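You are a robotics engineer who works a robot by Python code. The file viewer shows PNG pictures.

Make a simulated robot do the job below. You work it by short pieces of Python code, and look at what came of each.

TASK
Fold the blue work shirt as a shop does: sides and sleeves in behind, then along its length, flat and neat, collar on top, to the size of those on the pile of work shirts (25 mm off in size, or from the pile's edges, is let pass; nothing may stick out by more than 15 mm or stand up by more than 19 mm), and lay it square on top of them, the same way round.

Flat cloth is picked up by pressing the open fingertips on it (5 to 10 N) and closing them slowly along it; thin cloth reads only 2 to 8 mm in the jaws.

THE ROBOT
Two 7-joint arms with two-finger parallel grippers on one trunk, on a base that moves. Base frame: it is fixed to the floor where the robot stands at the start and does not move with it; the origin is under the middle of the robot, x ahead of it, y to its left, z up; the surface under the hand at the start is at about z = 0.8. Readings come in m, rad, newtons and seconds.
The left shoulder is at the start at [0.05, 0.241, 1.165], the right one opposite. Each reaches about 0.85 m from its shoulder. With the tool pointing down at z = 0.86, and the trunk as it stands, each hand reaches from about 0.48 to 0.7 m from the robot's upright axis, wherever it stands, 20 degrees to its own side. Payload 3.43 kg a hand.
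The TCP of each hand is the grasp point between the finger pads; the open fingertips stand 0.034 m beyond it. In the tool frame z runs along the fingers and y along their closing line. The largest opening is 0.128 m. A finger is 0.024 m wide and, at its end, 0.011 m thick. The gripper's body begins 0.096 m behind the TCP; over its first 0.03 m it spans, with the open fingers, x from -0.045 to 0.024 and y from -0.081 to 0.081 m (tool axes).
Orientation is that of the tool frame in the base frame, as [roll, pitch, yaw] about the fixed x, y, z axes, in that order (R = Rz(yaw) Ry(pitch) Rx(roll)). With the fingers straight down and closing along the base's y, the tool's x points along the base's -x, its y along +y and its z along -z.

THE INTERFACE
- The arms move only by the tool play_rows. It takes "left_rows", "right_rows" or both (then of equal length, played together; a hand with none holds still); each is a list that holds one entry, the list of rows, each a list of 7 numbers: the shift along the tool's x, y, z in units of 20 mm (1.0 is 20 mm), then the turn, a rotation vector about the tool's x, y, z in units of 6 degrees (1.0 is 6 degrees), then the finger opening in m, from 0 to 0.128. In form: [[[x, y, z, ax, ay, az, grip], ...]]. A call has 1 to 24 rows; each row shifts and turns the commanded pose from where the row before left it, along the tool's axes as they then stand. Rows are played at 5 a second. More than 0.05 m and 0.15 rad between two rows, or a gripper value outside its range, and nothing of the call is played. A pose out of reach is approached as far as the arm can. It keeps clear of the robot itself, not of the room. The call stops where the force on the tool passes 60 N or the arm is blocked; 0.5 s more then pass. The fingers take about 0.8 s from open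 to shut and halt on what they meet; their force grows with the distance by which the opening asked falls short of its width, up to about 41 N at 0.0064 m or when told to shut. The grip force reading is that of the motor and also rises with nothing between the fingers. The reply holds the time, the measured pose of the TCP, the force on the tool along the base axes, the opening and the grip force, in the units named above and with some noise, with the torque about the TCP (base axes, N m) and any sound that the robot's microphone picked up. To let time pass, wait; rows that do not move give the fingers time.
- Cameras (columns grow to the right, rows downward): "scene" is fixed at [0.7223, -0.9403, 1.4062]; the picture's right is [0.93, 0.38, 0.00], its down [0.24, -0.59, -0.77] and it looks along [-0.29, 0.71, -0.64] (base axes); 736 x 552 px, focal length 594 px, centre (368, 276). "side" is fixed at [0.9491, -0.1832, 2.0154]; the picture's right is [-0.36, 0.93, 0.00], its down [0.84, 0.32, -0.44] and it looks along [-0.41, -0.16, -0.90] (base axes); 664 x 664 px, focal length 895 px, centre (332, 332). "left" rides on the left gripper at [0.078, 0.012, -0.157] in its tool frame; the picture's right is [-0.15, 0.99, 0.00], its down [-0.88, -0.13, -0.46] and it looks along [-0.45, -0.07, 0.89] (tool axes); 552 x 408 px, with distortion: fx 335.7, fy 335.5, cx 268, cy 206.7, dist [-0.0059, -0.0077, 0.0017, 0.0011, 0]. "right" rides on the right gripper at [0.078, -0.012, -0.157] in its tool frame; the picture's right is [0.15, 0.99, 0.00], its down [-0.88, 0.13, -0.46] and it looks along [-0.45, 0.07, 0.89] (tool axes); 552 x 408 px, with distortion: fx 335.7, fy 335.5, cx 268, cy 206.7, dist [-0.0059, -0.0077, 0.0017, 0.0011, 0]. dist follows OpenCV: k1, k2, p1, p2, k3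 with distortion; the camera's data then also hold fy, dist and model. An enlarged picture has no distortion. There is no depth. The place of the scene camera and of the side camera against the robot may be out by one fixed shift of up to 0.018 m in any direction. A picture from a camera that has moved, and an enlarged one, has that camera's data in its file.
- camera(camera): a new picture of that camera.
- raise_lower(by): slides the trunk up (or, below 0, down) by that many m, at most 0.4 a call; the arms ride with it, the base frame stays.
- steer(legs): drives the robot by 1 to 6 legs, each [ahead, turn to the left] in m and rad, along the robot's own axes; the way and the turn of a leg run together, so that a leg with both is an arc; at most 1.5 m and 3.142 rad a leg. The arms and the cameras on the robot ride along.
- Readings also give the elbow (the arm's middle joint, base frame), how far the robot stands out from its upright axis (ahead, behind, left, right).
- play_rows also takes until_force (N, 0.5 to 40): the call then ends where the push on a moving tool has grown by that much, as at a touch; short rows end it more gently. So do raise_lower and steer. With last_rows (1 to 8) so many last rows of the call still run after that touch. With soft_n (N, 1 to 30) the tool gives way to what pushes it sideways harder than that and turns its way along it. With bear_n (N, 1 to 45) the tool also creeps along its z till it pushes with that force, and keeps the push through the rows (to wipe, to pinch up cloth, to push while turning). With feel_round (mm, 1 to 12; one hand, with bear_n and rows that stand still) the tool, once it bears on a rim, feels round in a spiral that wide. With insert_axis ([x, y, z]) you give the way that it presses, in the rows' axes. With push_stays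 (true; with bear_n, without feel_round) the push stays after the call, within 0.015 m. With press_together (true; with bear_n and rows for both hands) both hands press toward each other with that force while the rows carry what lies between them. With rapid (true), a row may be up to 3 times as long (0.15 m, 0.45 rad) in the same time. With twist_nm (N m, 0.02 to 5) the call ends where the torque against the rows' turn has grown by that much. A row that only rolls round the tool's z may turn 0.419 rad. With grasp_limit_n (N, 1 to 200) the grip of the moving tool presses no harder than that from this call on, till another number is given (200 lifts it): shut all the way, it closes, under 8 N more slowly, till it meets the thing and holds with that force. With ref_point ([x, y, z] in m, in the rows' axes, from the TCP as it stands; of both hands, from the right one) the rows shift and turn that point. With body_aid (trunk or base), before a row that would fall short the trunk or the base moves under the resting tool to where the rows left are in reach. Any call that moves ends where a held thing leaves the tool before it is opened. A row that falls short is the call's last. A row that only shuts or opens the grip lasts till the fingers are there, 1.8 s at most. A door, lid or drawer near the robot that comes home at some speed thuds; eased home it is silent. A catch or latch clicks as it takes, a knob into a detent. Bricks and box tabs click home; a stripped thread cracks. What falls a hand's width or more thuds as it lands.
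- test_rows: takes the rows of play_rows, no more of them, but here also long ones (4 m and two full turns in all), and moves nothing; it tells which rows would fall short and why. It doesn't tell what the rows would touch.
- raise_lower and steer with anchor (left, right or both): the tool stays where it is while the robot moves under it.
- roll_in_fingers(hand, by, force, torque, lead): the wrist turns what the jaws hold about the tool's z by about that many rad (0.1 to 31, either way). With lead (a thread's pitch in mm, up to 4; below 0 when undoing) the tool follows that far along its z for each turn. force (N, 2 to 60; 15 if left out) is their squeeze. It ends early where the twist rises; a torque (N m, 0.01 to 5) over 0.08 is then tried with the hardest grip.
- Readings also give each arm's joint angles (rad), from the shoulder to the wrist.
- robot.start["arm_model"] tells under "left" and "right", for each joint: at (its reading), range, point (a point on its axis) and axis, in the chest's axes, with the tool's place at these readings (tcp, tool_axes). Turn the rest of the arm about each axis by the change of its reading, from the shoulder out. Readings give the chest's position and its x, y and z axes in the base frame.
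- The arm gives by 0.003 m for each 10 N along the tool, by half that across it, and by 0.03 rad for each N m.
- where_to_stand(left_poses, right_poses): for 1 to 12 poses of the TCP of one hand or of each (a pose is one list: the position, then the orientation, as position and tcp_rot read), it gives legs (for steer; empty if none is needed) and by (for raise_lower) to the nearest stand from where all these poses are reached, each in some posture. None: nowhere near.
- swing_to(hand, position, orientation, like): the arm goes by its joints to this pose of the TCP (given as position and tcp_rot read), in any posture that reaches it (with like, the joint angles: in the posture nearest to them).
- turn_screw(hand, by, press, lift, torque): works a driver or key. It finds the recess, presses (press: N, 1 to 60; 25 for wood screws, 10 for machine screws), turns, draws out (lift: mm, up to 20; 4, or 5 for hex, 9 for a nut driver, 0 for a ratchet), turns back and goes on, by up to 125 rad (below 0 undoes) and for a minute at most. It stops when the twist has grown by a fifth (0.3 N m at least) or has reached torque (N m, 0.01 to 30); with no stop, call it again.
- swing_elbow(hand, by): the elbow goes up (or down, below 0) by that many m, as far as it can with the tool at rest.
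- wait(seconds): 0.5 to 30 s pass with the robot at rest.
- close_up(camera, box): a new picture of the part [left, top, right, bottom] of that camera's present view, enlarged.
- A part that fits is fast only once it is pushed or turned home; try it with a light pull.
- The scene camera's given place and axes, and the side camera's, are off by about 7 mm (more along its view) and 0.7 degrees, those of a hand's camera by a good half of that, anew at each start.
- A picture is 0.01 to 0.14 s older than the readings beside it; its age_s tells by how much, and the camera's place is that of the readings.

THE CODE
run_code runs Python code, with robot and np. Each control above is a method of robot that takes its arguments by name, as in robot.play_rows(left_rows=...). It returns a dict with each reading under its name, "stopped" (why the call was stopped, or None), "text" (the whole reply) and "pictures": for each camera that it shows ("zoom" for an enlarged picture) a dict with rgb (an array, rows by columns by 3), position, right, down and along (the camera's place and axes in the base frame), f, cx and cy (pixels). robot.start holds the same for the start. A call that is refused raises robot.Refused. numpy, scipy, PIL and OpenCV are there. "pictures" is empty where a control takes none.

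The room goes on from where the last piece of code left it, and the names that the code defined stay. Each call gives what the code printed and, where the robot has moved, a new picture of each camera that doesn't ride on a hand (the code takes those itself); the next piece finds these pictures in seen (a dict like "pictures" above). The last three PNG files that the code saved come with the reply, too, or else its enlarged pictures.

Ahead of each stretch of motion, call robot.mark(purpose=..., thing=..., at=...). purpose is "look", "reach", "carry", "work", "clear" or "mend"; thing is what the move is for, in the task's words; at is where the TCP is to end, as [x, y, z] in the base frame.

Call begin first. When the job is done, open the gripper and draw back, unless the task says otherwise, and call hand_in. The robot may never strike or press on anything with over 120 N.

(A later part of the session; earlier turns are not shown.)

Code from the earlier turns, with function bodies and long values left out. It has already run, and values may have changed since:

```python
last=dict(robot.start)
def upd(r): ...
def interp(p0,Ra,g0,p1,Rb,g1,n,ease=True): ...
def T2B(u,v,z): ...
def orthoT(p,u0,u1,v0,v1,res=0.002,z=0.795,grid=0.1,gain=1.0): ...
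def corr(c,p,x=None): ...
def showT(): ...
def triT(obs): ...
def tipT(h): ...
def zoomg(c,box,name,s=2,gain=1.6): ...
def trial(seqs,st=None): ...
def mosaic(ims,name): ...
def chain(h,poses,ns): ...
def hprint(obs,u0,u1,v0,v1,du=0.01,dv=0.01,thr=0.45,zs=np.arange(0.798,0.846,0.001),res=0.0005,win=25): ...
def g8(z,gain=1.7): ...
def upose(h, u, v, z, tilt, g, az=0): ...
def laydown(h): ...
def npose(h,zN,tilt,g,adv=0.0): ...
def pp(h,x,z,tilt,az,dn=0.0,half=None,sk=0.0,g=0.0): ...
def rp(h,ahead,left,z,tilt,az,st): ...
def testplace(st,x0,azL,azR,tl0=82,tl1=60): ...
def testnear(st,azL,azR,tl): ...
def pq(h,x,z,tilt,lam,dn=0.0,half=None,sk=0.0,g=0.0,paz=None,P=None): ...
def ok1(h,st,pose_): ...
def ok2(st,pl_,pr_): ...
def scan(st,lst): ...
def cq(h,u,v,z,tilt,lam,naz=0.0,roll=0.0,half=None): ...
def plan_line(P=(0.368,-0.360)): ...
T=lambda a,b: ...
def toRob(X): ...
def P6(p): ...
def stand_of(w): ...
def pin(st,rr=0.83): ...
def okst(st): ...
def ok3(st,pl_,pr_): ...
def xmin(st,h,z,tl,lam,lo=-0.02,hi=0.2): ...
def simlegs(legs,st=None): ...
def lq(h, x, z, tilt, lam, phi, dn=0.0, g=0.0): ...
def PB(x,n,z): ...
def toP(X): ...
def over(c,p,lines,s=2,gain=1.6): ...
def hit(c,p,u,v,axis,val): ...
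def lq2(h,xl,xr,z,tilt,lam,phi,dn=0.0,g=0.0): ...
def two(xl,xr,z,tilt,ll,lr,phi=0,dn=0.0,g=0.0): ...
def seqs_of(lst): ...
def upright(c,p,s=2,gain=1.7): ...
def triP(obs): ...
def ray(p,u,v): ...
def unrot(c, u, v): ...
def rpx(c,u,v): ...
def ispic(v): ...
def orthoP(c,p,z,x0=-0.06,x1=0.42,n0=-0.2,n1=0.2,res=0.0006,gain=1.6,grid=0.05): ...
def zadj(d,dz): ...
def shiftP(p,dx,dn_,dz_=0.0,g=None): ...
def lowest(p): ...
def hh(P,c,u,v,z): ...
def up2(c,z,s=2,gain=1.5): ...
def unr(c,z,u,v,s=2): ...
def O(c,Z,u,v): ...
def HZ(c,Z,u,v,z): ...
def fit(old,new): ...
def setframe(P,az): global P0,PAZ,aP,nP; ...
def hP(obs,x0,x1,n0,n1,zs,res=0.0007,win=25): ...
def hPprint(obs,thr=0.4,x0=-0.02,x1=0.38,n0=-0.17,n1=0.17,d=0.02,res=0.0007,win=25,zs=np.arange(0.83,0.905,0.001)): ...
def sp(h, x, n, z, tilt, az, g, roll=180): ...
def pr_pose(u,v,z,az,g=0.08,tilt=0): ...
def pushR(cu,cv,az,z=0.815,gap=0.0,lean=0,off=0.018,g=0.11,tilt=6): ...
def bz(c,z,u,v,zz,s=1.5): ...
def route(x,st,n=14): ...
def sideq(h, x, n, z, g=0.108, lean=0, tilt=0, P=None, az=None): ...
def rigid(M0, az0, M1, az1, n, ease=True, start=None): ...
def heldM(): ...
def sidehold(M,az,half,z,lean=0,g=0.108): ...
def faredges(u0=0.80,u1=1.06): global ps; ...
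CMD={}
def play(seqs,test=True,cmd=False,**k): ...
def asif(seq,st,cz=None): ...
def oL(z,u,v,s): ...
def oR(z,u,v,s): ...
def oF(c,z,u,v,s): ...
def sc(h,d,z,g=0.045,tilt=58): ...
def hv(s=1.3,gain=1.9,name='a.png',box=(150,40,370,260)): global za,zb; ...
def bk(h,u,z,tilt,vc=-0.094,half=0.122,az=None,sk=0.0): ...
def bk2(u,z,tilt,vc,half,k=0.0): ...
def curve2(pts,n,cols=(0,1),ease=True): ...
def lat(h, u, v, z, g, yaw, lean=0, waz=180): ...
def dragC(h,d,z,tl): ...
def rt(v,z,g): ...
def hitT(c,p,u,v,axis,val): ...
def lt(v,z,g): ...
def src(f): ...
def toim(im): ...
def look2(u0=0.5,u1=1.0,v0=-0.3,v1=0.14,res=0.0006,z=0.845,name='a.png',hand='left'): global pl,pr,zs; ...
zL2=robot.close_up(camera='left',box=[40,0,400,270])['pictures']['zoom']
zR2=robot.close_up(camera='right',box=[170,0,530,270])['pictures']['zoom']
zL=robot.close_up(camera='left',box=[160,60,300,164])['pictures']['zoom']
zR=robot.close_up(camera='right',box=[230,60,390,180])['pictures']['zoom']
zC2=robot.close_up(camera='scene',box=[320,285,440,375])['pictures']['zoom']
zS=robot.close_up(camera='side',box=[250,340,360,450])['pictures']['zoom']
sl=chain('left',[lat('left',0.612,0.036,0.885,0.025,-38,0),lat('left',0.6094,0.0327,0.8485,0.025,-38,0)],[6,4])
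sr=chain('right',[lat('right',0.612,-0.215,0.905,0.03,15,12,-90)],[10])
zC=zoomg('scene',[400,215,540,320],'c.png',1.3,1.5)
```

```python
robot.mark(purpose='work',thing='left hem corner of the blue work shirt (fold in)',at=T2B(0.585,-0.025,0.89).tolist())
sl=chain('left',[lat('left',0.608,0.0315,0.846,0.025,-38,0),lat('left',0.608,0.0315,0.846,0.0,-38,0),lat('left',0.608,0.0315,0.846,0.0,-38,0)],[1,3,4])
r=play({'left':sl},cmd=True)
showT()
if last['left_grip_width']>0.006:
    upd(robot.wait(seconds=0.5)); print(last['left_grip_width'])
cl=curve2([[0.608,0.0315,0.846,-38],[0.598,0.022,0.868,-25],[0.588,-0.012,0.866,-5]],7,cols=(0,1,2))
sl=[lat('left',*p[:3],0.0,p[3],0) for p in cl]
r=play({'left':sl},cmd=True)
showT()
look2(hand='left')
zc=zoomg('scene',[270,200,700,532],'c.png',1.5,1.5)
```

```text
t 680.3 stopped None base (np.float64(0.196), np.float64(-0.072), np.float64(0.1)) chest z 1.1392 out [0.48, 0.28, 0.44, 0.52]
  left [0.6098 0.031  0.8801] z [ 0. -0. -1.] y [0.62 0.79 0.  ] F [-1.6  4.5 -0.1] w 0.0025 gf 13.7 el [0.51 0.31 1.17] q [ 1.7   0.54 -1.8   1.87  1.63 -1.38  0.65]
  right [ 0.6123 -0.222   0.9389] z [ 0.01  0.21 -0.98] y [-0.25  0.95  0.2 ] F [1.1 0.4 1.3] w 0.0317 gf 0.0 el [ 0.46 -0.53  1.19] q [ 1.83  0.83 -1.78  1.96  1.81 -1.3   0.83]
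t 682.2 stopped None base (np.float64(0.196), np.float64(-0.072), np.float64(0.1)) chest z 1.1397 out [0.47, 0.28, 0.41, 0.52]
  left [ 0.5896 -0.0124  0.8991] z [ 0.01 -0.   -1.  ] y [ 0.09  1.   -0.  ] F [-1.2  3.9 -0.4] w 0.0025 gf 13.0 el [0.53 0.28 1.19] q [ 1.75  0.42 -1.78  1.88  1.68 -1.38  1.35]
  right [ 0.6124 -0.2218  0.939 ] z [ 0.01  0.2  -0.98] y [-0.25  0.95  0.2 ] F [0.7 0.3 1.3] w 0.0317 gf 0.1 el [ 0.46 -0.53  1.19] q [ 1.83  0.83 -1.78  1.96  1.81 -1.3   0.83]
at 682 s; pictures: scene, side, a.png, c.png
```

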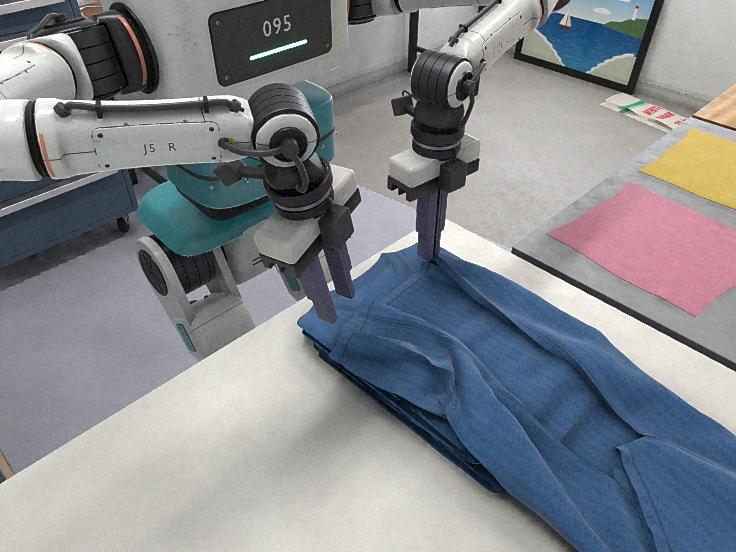

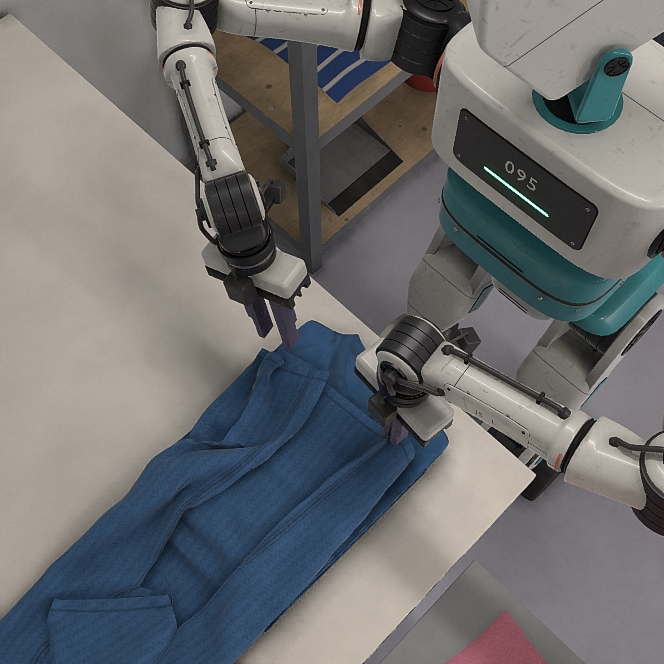

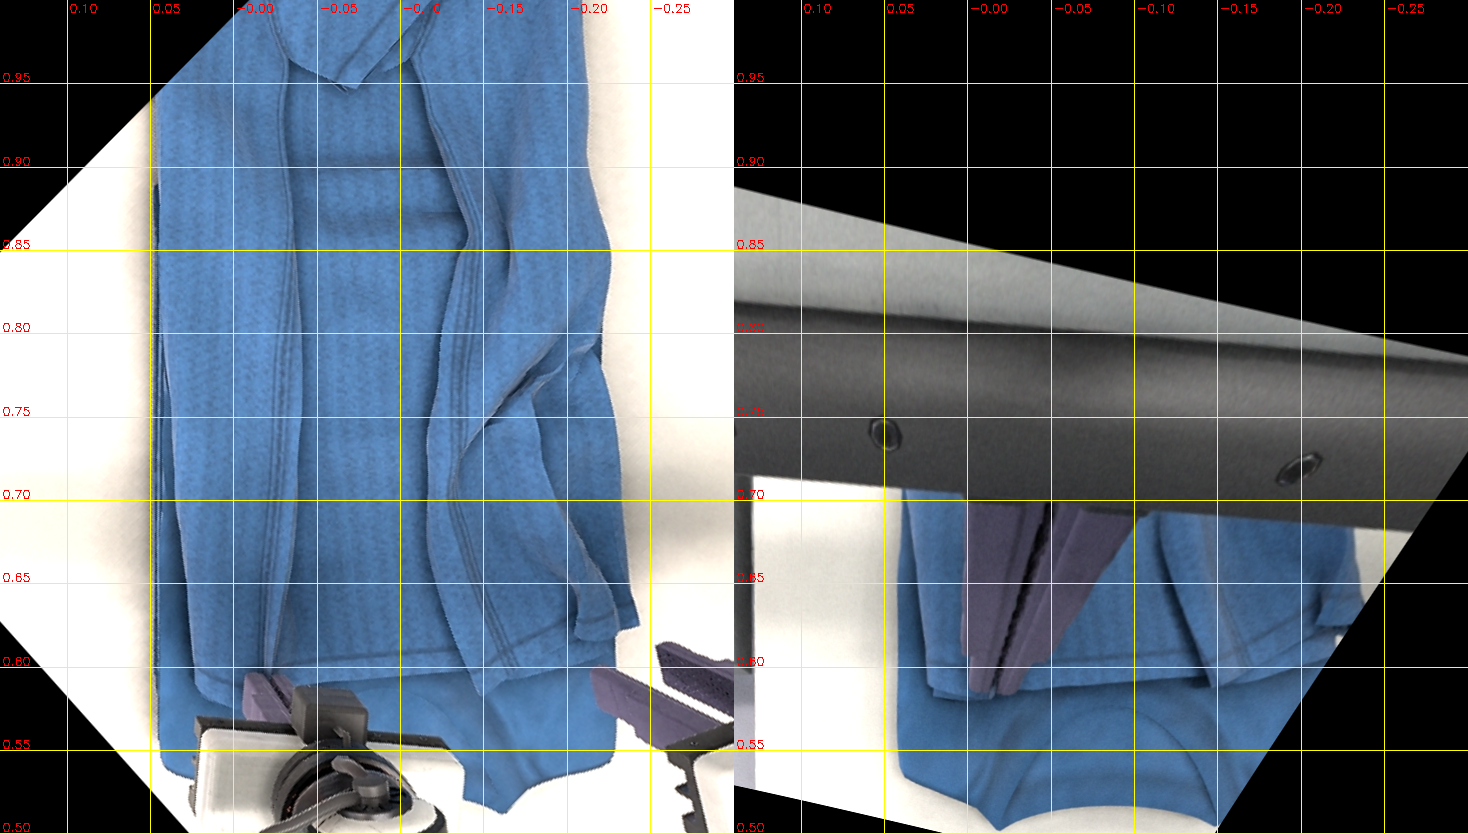

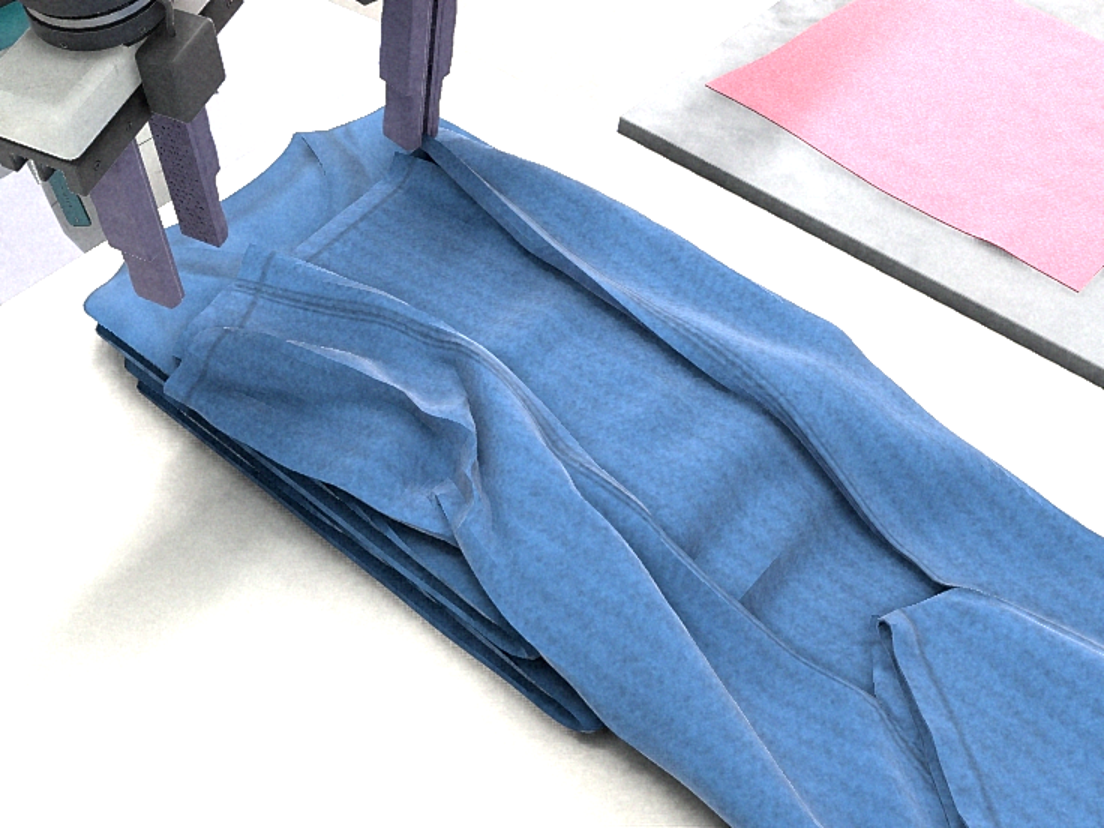

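```python
sl=chain('left',[lat('left',0.588,-0.016,0.85,0.0,-3,0),lat('left',0.588,-0.018,0.85,0.02,-3,0),lat('left',0.588,-0.016,0.882,0.03,-3,0),lat('left',0.595,0.05,0.90,0.04,0,8,90),lat('left',0.595,0.05,0.90,0.04,0,8,90)],[3,4,2,4,7])
hold=CMD['right']
sr=[hold]*11
p,R,g=hold
for (p1,R1,g1),n in zip([lat('right',0.605,-0.152,0.882,0.027,22,0),lat('right',0.604,-0.147,0.8455,0.027,22,0)],[5,4]):
    sr+=interp(p,R,g,p1,R1,g1,n); p,R,g=p1,R1,g1
robot.mark(purpose='reach',thing='right hem corner of the blue work shirt',at=T2B(0.604,-0.147,0.8795).tolist())
print(len(sl),len(sr),trial({'left':sl,'right':sr}))
r=play({'left':sl,'right':sr},cmd=True)
showT()
hv(1.3,1.5)
zC=zoomg('scene',[300,230,520,395],'c.png',1.3,1.5)
```

```text
20 20 every row is in reach
t 687.3 stopped None base (np.float64(0.196), np.float64(-0.072), np.float64(0.1)) chest z 1.1392 out [0.46, 0.28, 0.5, 0.42]
  left [0.5963 0.0547 0.9332] z [ 0.   -0.14 -0.99] y [ 0.    0.99 -0.14] F [-2.7  1.  -0.8] w 0.041 gf 0.0 el [0.48 0.36 1.19] q [ 1.79  0.74 -1.74  1.99  1.76 -1.35  1.22]
  right [ 0.6049 -0.1468  0.8802] z [ 0. -0. -1.] y [-0.37  0.93 -0.  ] F [-0.  -0.2  2. ] w 0.0266 gf 0.1 el [ 0.52 -0.43  1.19] q [ 1.77  0.44 -1.87  1.84  1.69 -1.32  0.98]
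at 687 s; pictures: scene, side, a.png, c.png
```

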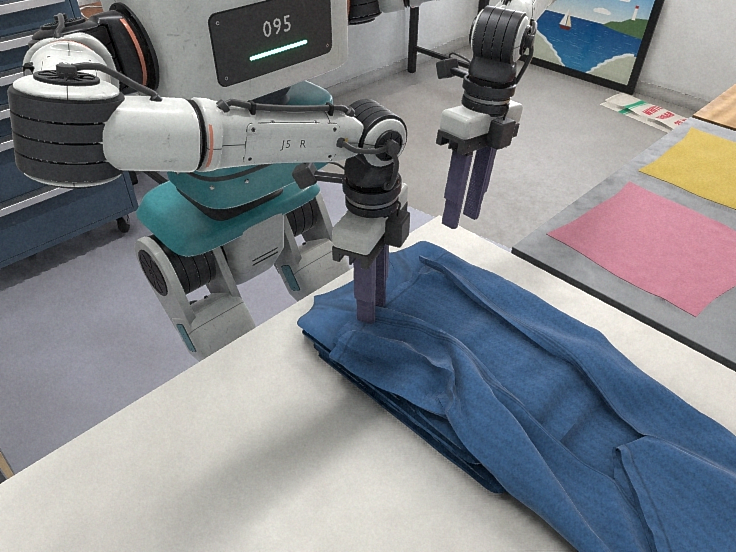

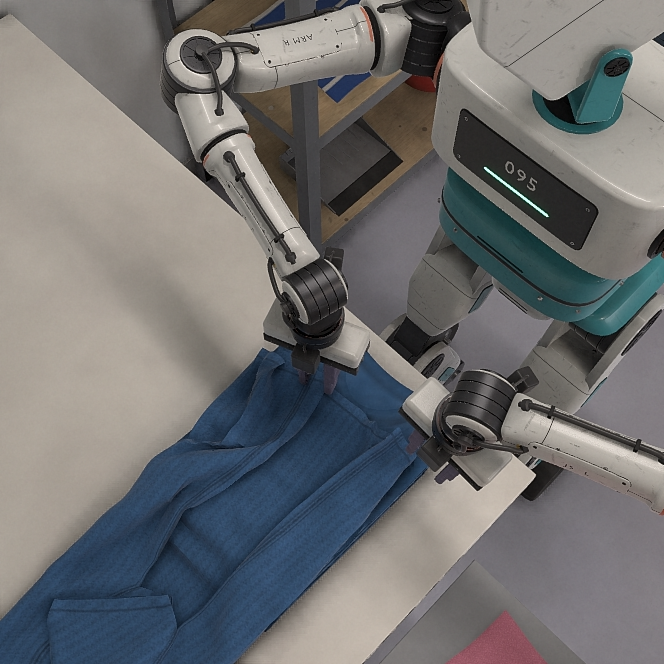

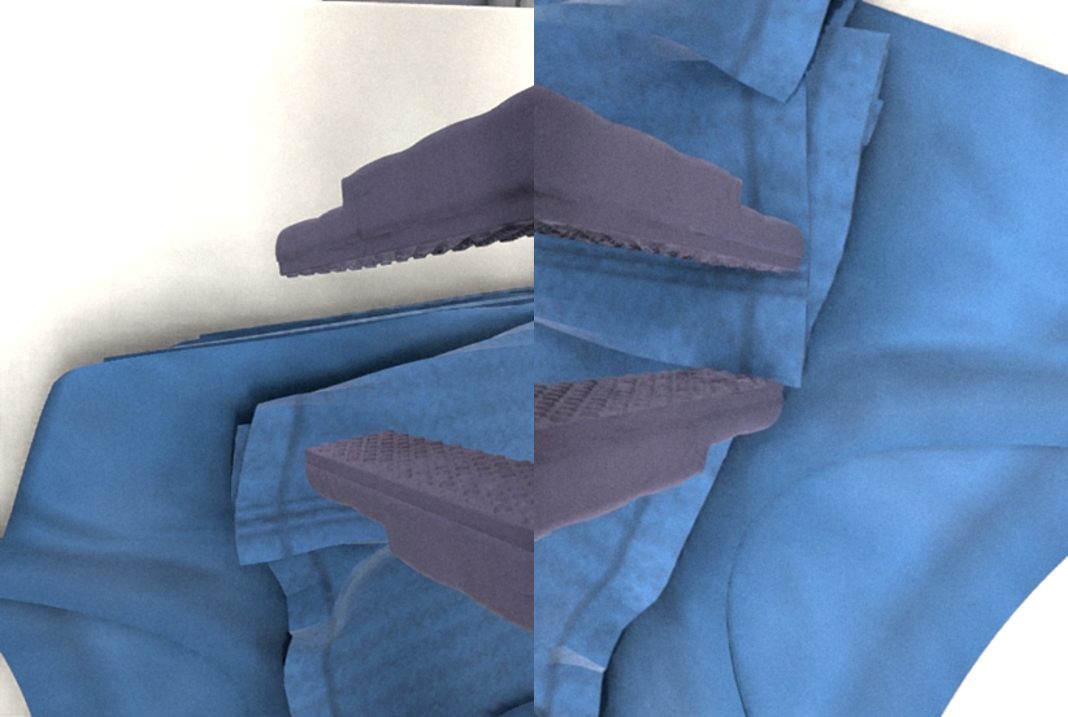

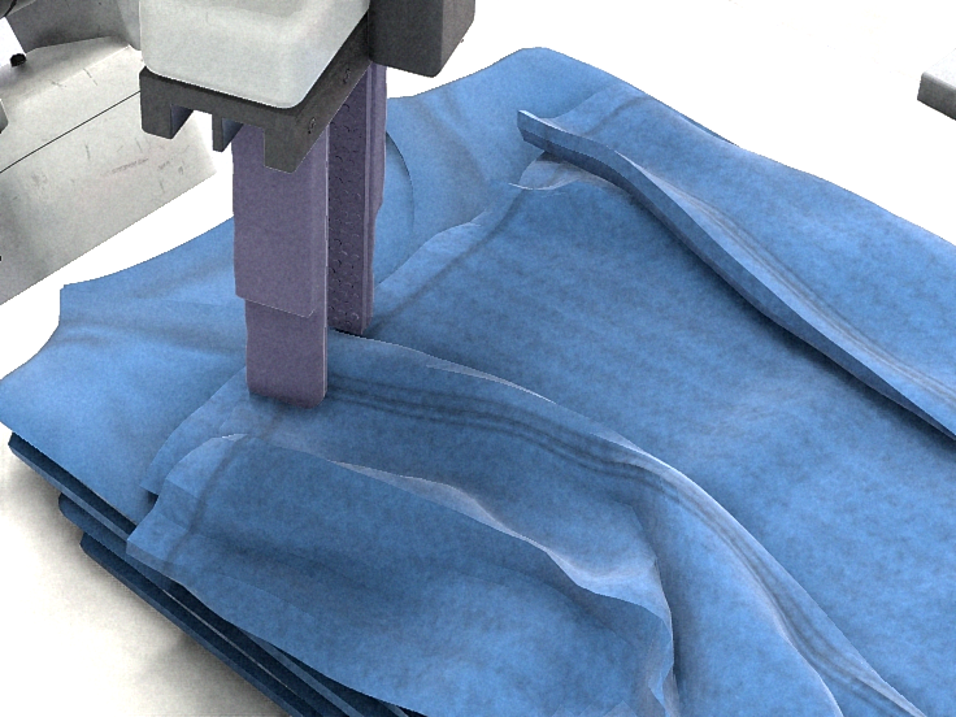

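```python
robot.mark(purpose='work',thing='right hem corner of the blue work shirt (fold in)',at=T2B(0.595,-0.12,0.895).tolist())
sr=chain('right',[lat('right',0.603,-0.146,0.8445,0.0,22,0),lat('right',0.603,-0.146,0.8445,0.0,22,0)],[3,5])
r=play({'right':sr},cmd=True)
print(last['right_grip_width'])
if last['right_grip_width']>0.006:
    upd(robot.wait(seconds=0.5)); print(last['right_grip_width'])
cr=curve2([[0.603,-0.146,0.8445,22],[0.600,-0.14,0.864,14],[0.594,-0.118,0.866,2]],6,cols=(0,1,2))
sr=[lat('right',*p[:3],0.0,p[3],0) for p in cr]
r=play({'right':sr},cmd=True)
showT()
look2(hand='right')
zc=zoomg('scene',[270,200,700,532],'c.png',1.5,1.5)
```

```text
0.0049
t 690.9 stopped None base (np.float64(0.196), np.float64(-0.072), np.float64(0.1)) chest z 1.1391 out [0.45, 0.28, 0.5, 0.39]
  left [0.5964 0.0546 0.9332] z [ 0.   -0.14 -0.99] y [ 0.    0.99 -0.14] F [-2.4  0.9 -0.9] w 0.041 gf 0.0 el [0.48 0.36 1.19] q [ 1.79  0.74 -1.74  1.99  1.76 -1.35  1.22]
  right [ 0.5951 -0.1175  0.9006] z [-0. -0. -1.] y [-0.04  1.   -0.  ] F [-0.5 -0.3  0.8] w 0.005 gf 13.0 el [ 0.53 -0.4   1.21] q [ 1.82  0.36 -1.86  1.83  1.75 -1.33  1.38]
at 691 s; pictures: scene, side, a.png, c.png
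```

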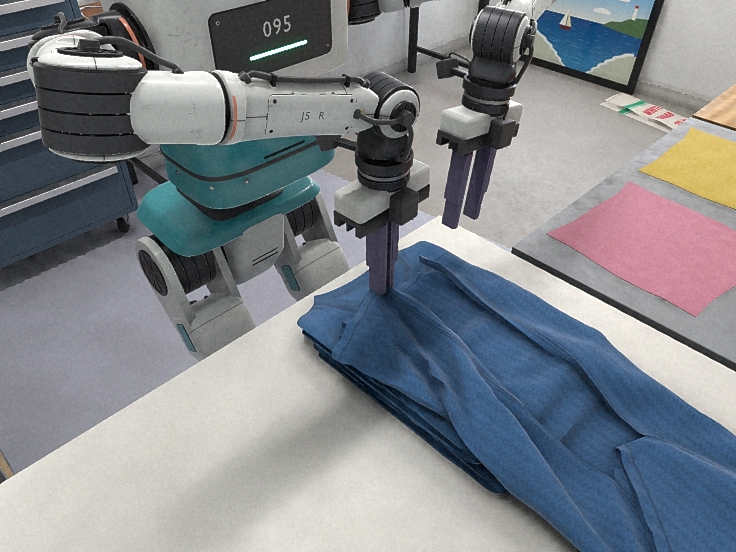

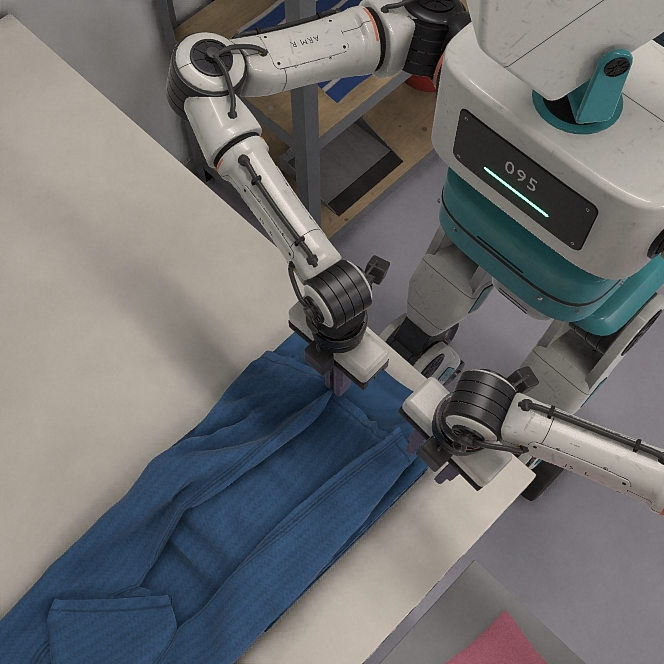

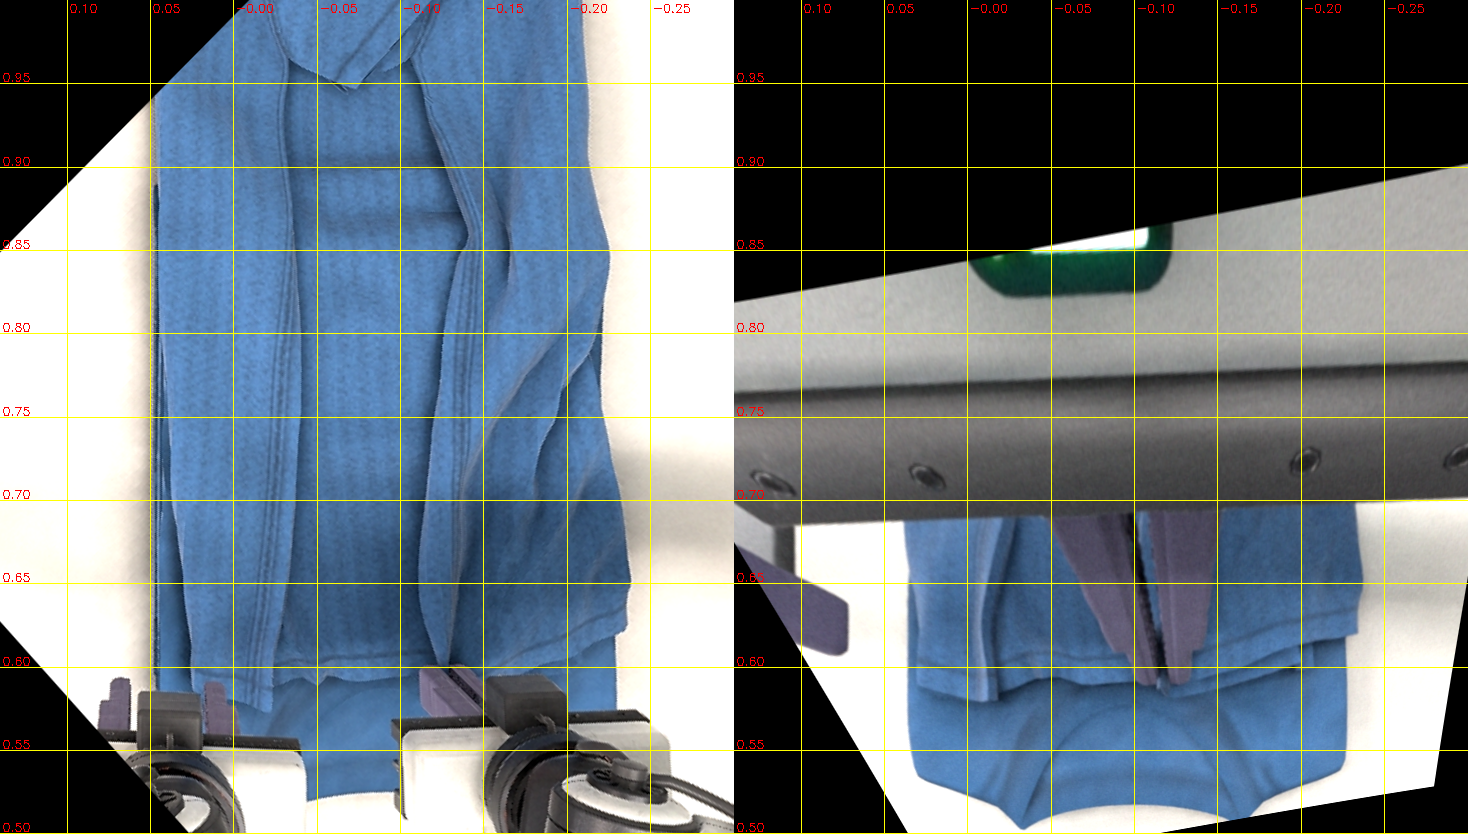

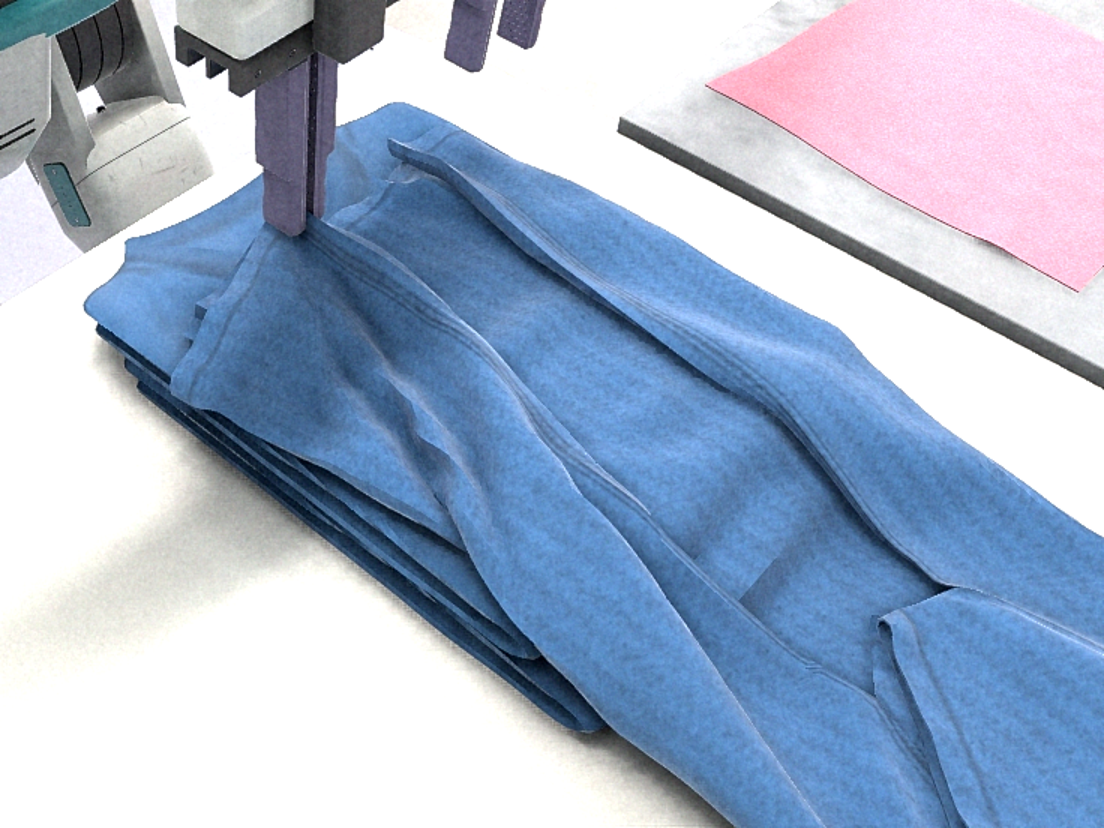

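```python
sr=chain('right',[lat('right',0.597,-0.118,0.851,0.0,0,0),lat('right',0.597,-0.114,0.851,0.024,0,0),lat('right',0.598,-0.116,0.882,0.03,0,0),lat('right',0.632,-0.229,0.885,0.03,0,0)],[3,4,2,7])
hold=CMD['left']; sl=[hold]*11+interp(*hold,*lat('left',0.597,0.018,0.885,0.03,0,0),5)
robot.mark(purpose='reach',thing='hem of the blue work shirt',at=T2B(0.632,-0.229,0.919).tolist())
print(len(sl),len(sr),trial({'left':sl,'right':sr}))
r=play({'left':sl,'right':sr},cmd=True)
showT()
look2(hand=None)
zc=zoomg('scene',[270,200,700,532],'c.png',1.5,1.5)
zL=robot.close_up(camera='left',box=[130,20,400,220])['pictures']['zoom']
zR=robot.close_up(camera='right',box=[160,20,430,220])['pictures']['zoom']
a=toim(orthoT(corr('left',zL),0.53,0.68,-0.06,0.08,0.00025,0.845,0.02,1.4))
b=toim(orthoT(corr('right',zR),0.53,0.68,-0.28,-0.14,0.00025,0.842,0.02,1.4))
mosaic([a,b],'b.png')
```

```text
16 16 every row is in reach
t 694.8 stopped None base (np.float64(0.196), np.float64(-0.072), np.float64(0.1)) chest z 1.139 out [0.49, 0.28, 0.43, 0.48]
  left [0.5986 0.0171 0.919 ] z [-0.  0. -1.] y [-0.01  1.    0.  ] F [-2.4  4.   1.8] w 0.0311 gf 0.1 el [0.52 0.3  1.2 ] q [ 1.79  0.5  -1.78  1.89  1.73 -1.42  1.36]
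  right [ 0.6321 -0.2295  0.9192] z [ 0. -0. -1.] y [ 0.  1. -0.] F [-0.9 -0.6  0.4] w 0.0301 gf 0.1 el [ 0.49 -0.49  1.21] q [ 1.86  0.67 -1.88  1.85  1.75 -1.39  1.14]
at 695 s; pictures: scene, side, a.png, c.png, b.png
```

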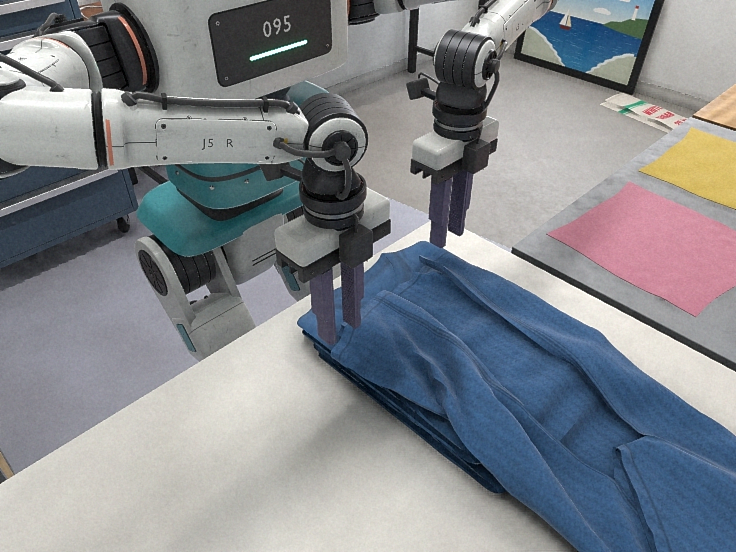

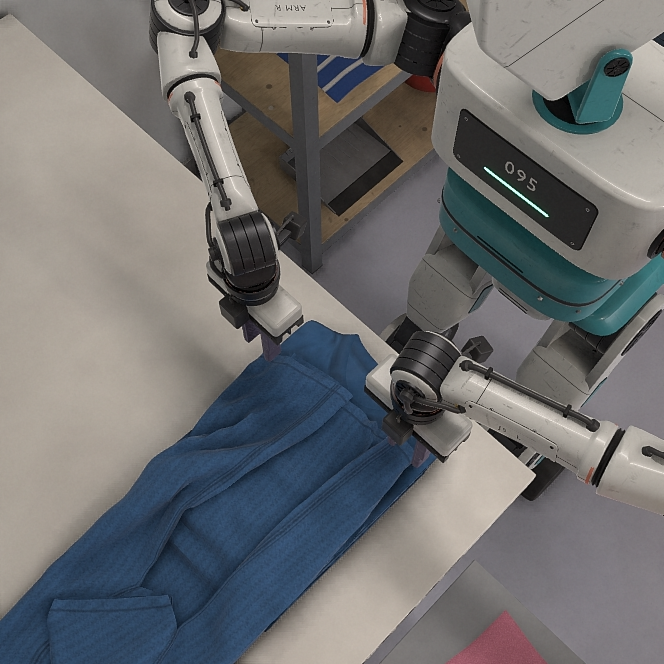

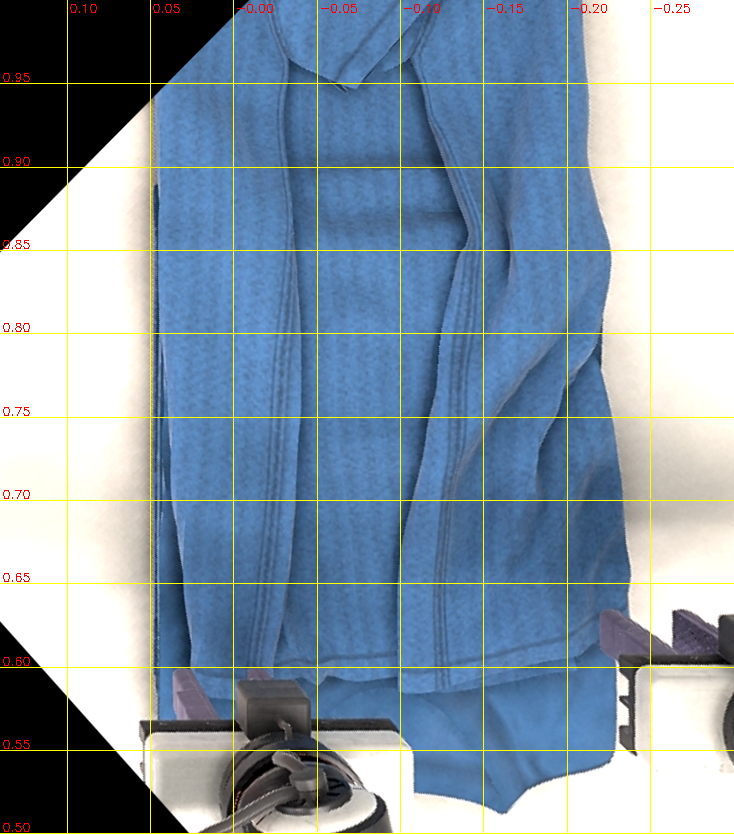

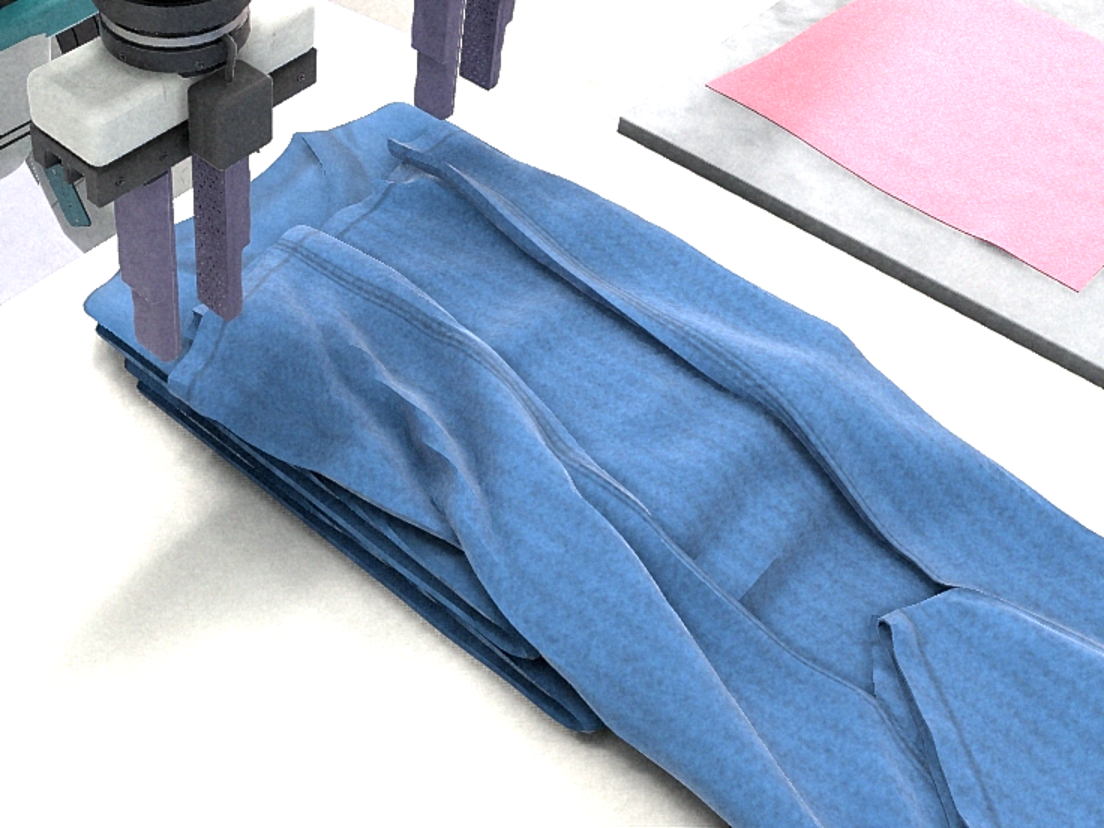

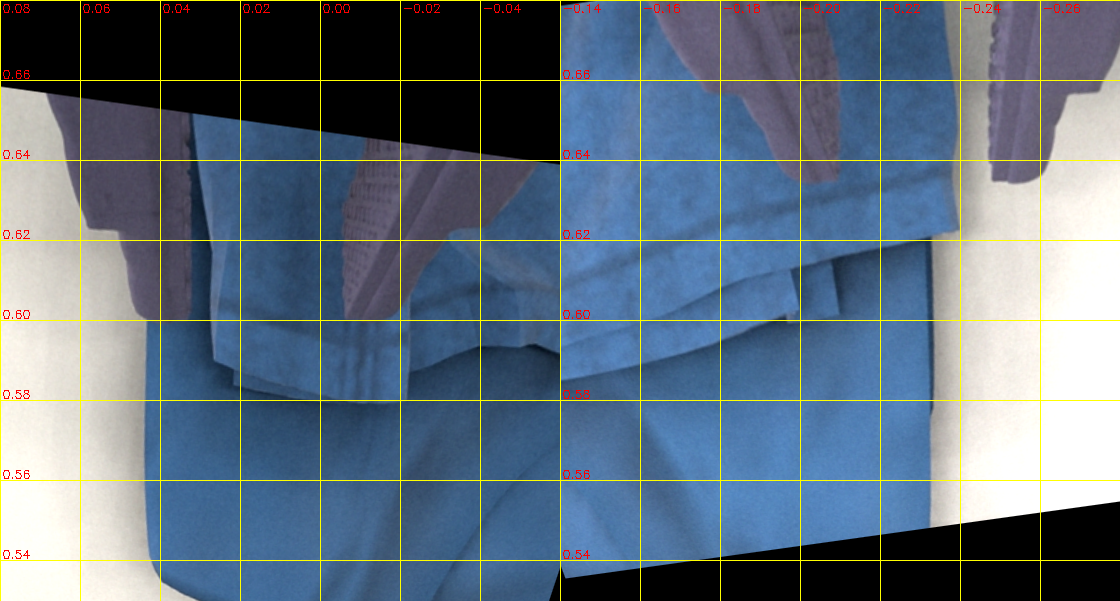

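```python
robot.mark(purpose='reach',thing='hem of the blue work shirt',at=T2B(0.635,-0.232,0.872).tolist())
sl=chain('left',[lat('left',0.600,0.0195,0.8395,0.028,0,0)],[6])
sr=chain('right',[lat('right',0.636,-0.2325,0.838,0.024,0,0)],[6])
r=play({'left':sl,'right':sr},cmd=True)
showT(); print(tipT('left'),tipT('right'))
hv(1.3,1.5)
zC=zoomg('scene',[300,220,520,385],'c.png',1.3,1.5)
```

```text
t 696.5 stopped None base (np.float64(0.196), np.float64(-0.072), np.float64(0.1)) chest z 1.1404 out [0.49, 0.28, 0.44, 0.48]
  left [0.6015 0.0184 0.8776] z [ 0.   -0.01 -1.  ] y [-0.    1.   -0.01] F [-3.1  3.2  9.6] w 0.0281 gf 0.0 el [0.52 0.3  1.18] q [ 1.72  0.5  -1.83  1.88  1.64 -1.34  1.36]
  right [ 0.6366 -0.2318  0.8758] z [ 0.01 -0.   -1.  ] y [ 0.  1. -0.] F [-1.3 -0.8  7.3] w 0.0239 gf 0.0 el [ 0.49 -0.49  1.19] q [ 1.78  0.65 -1.93  1.83  1.67 -1.31  1.13]
[0.60160205 0.01825684 0.84360068] [ 0.63685954 -0.23185764  0.84180088]
at 697 s; pictures: scene, side, a.png, c.png
```

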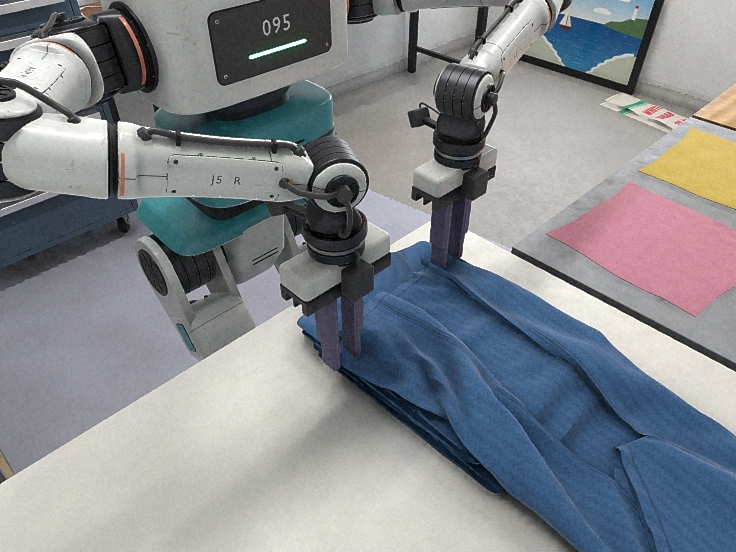

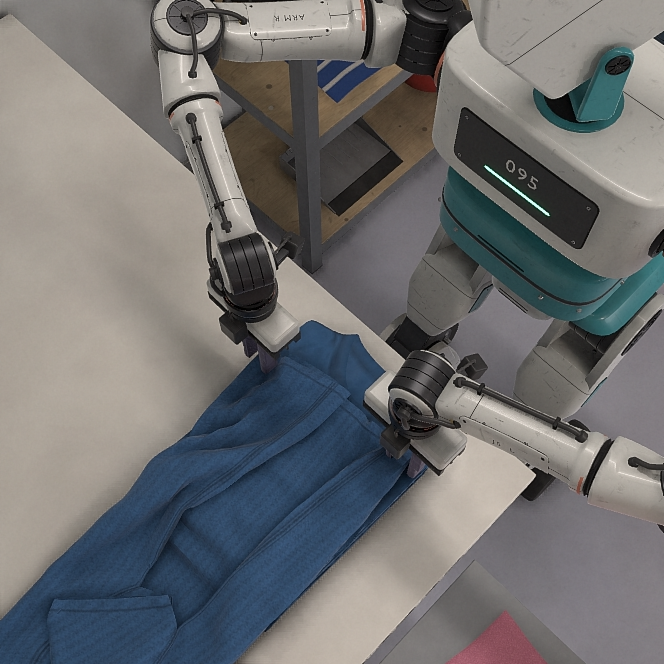

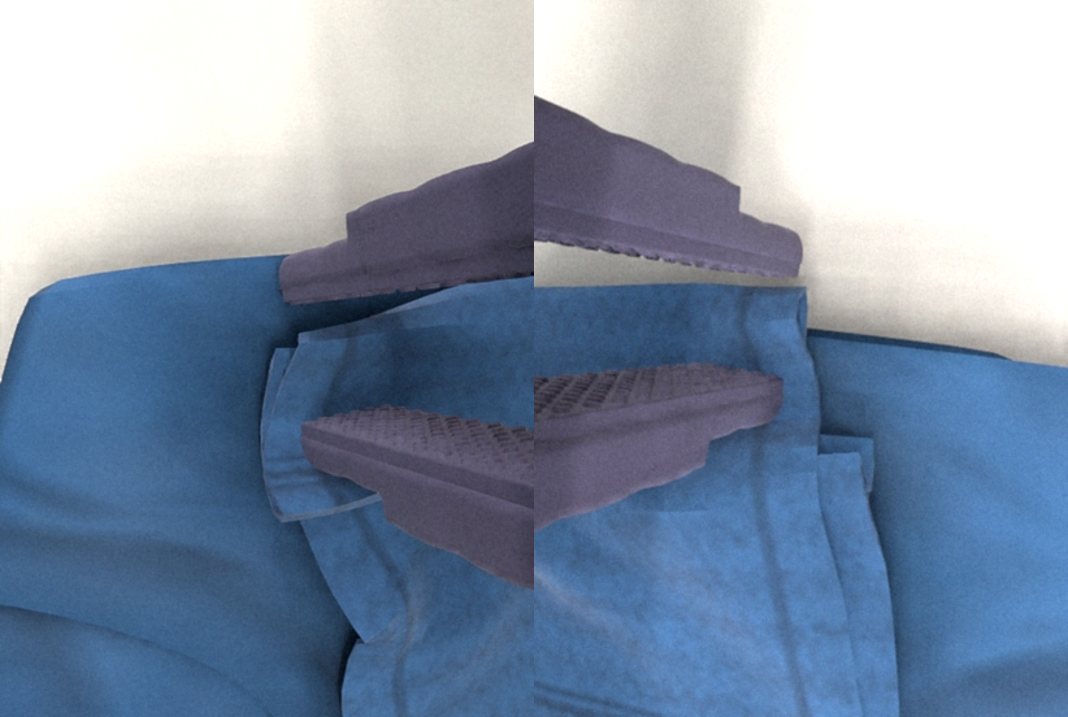

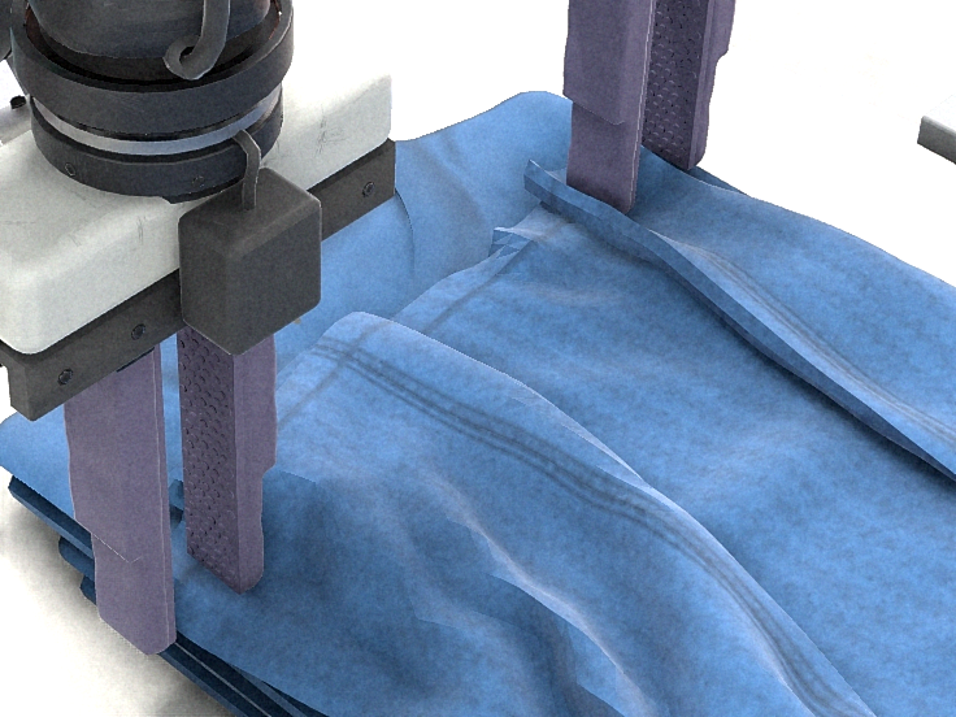

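```python
robot.mark(purpose='work',thing='hem of the blue work shirt (pull straight)',at=T2B(0.562,-0.222,0.885).tolist())
sl=chain('left',[lat('left',0.600,0.0195,0.8395,0.0,0,0)]*2,[4,4])
sr=chain('right',[lat('right',0.636,-0.2325,0.838,0.0,0,0)]*2,[4,4])
r=play({'left':sl,'right':sr},cmd=True)
print(last['left_grip_width'],last['right_grip_width'],last['left_grasp_force'],last['right_grasp_force'])
if max(last['right_grip_width'],last['left_grip_width'])>0.009:
    upd(robot.wait(seconds=0.5)); print(last['left_grip_width'],last['right_grip_width'])
sl=chain('left',[lat('left',0.598,0.021,0.853,0.0,0,0)],[3])
sr=chain('right',[lat('right',0.628,-0.2325,0.852,0.0,0,0)],[3])
r=play({'left':sl,'right':sr},cmd=True)
showT()
hv(1.3,1.5)
zC=zoomg('scene',[300,220,520,385],'c.png',1.3,1.5)
```

```text
0.0023 0.0022 26.3 41.1
t 699.7 stopped None base (np.float64(0.196), np.float64(-0.072), np.float64(0.1)) chest z 1.1401 out [0.48, 0.28, 0.44, 0.49]
  left [0.5999 0.0208 0.8871] z [ 0.  0. -1.] y [0. 1. 0.] F [-1.9  0.7 -2.3] w 0.0025 gf 13.2 el [0.52 0.3  1.18] q [ 1.74  0.51 -1.82  1.89  1.66 -1.37  1.36]
  right [ 0.6293 -0.233   0.8869] z [-0. -0. -1.] y [ 0.  1. -0.] F [-1.  -0.2  0.3] w 0.0023 gf 13.8 el [ 0.49 -0.49  1.19] q [ 1.8   0.68 -1.91  1.86  1.69 -1.34  1.14]
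at 700 s; pictures: scene, side, a.png, c.png
```

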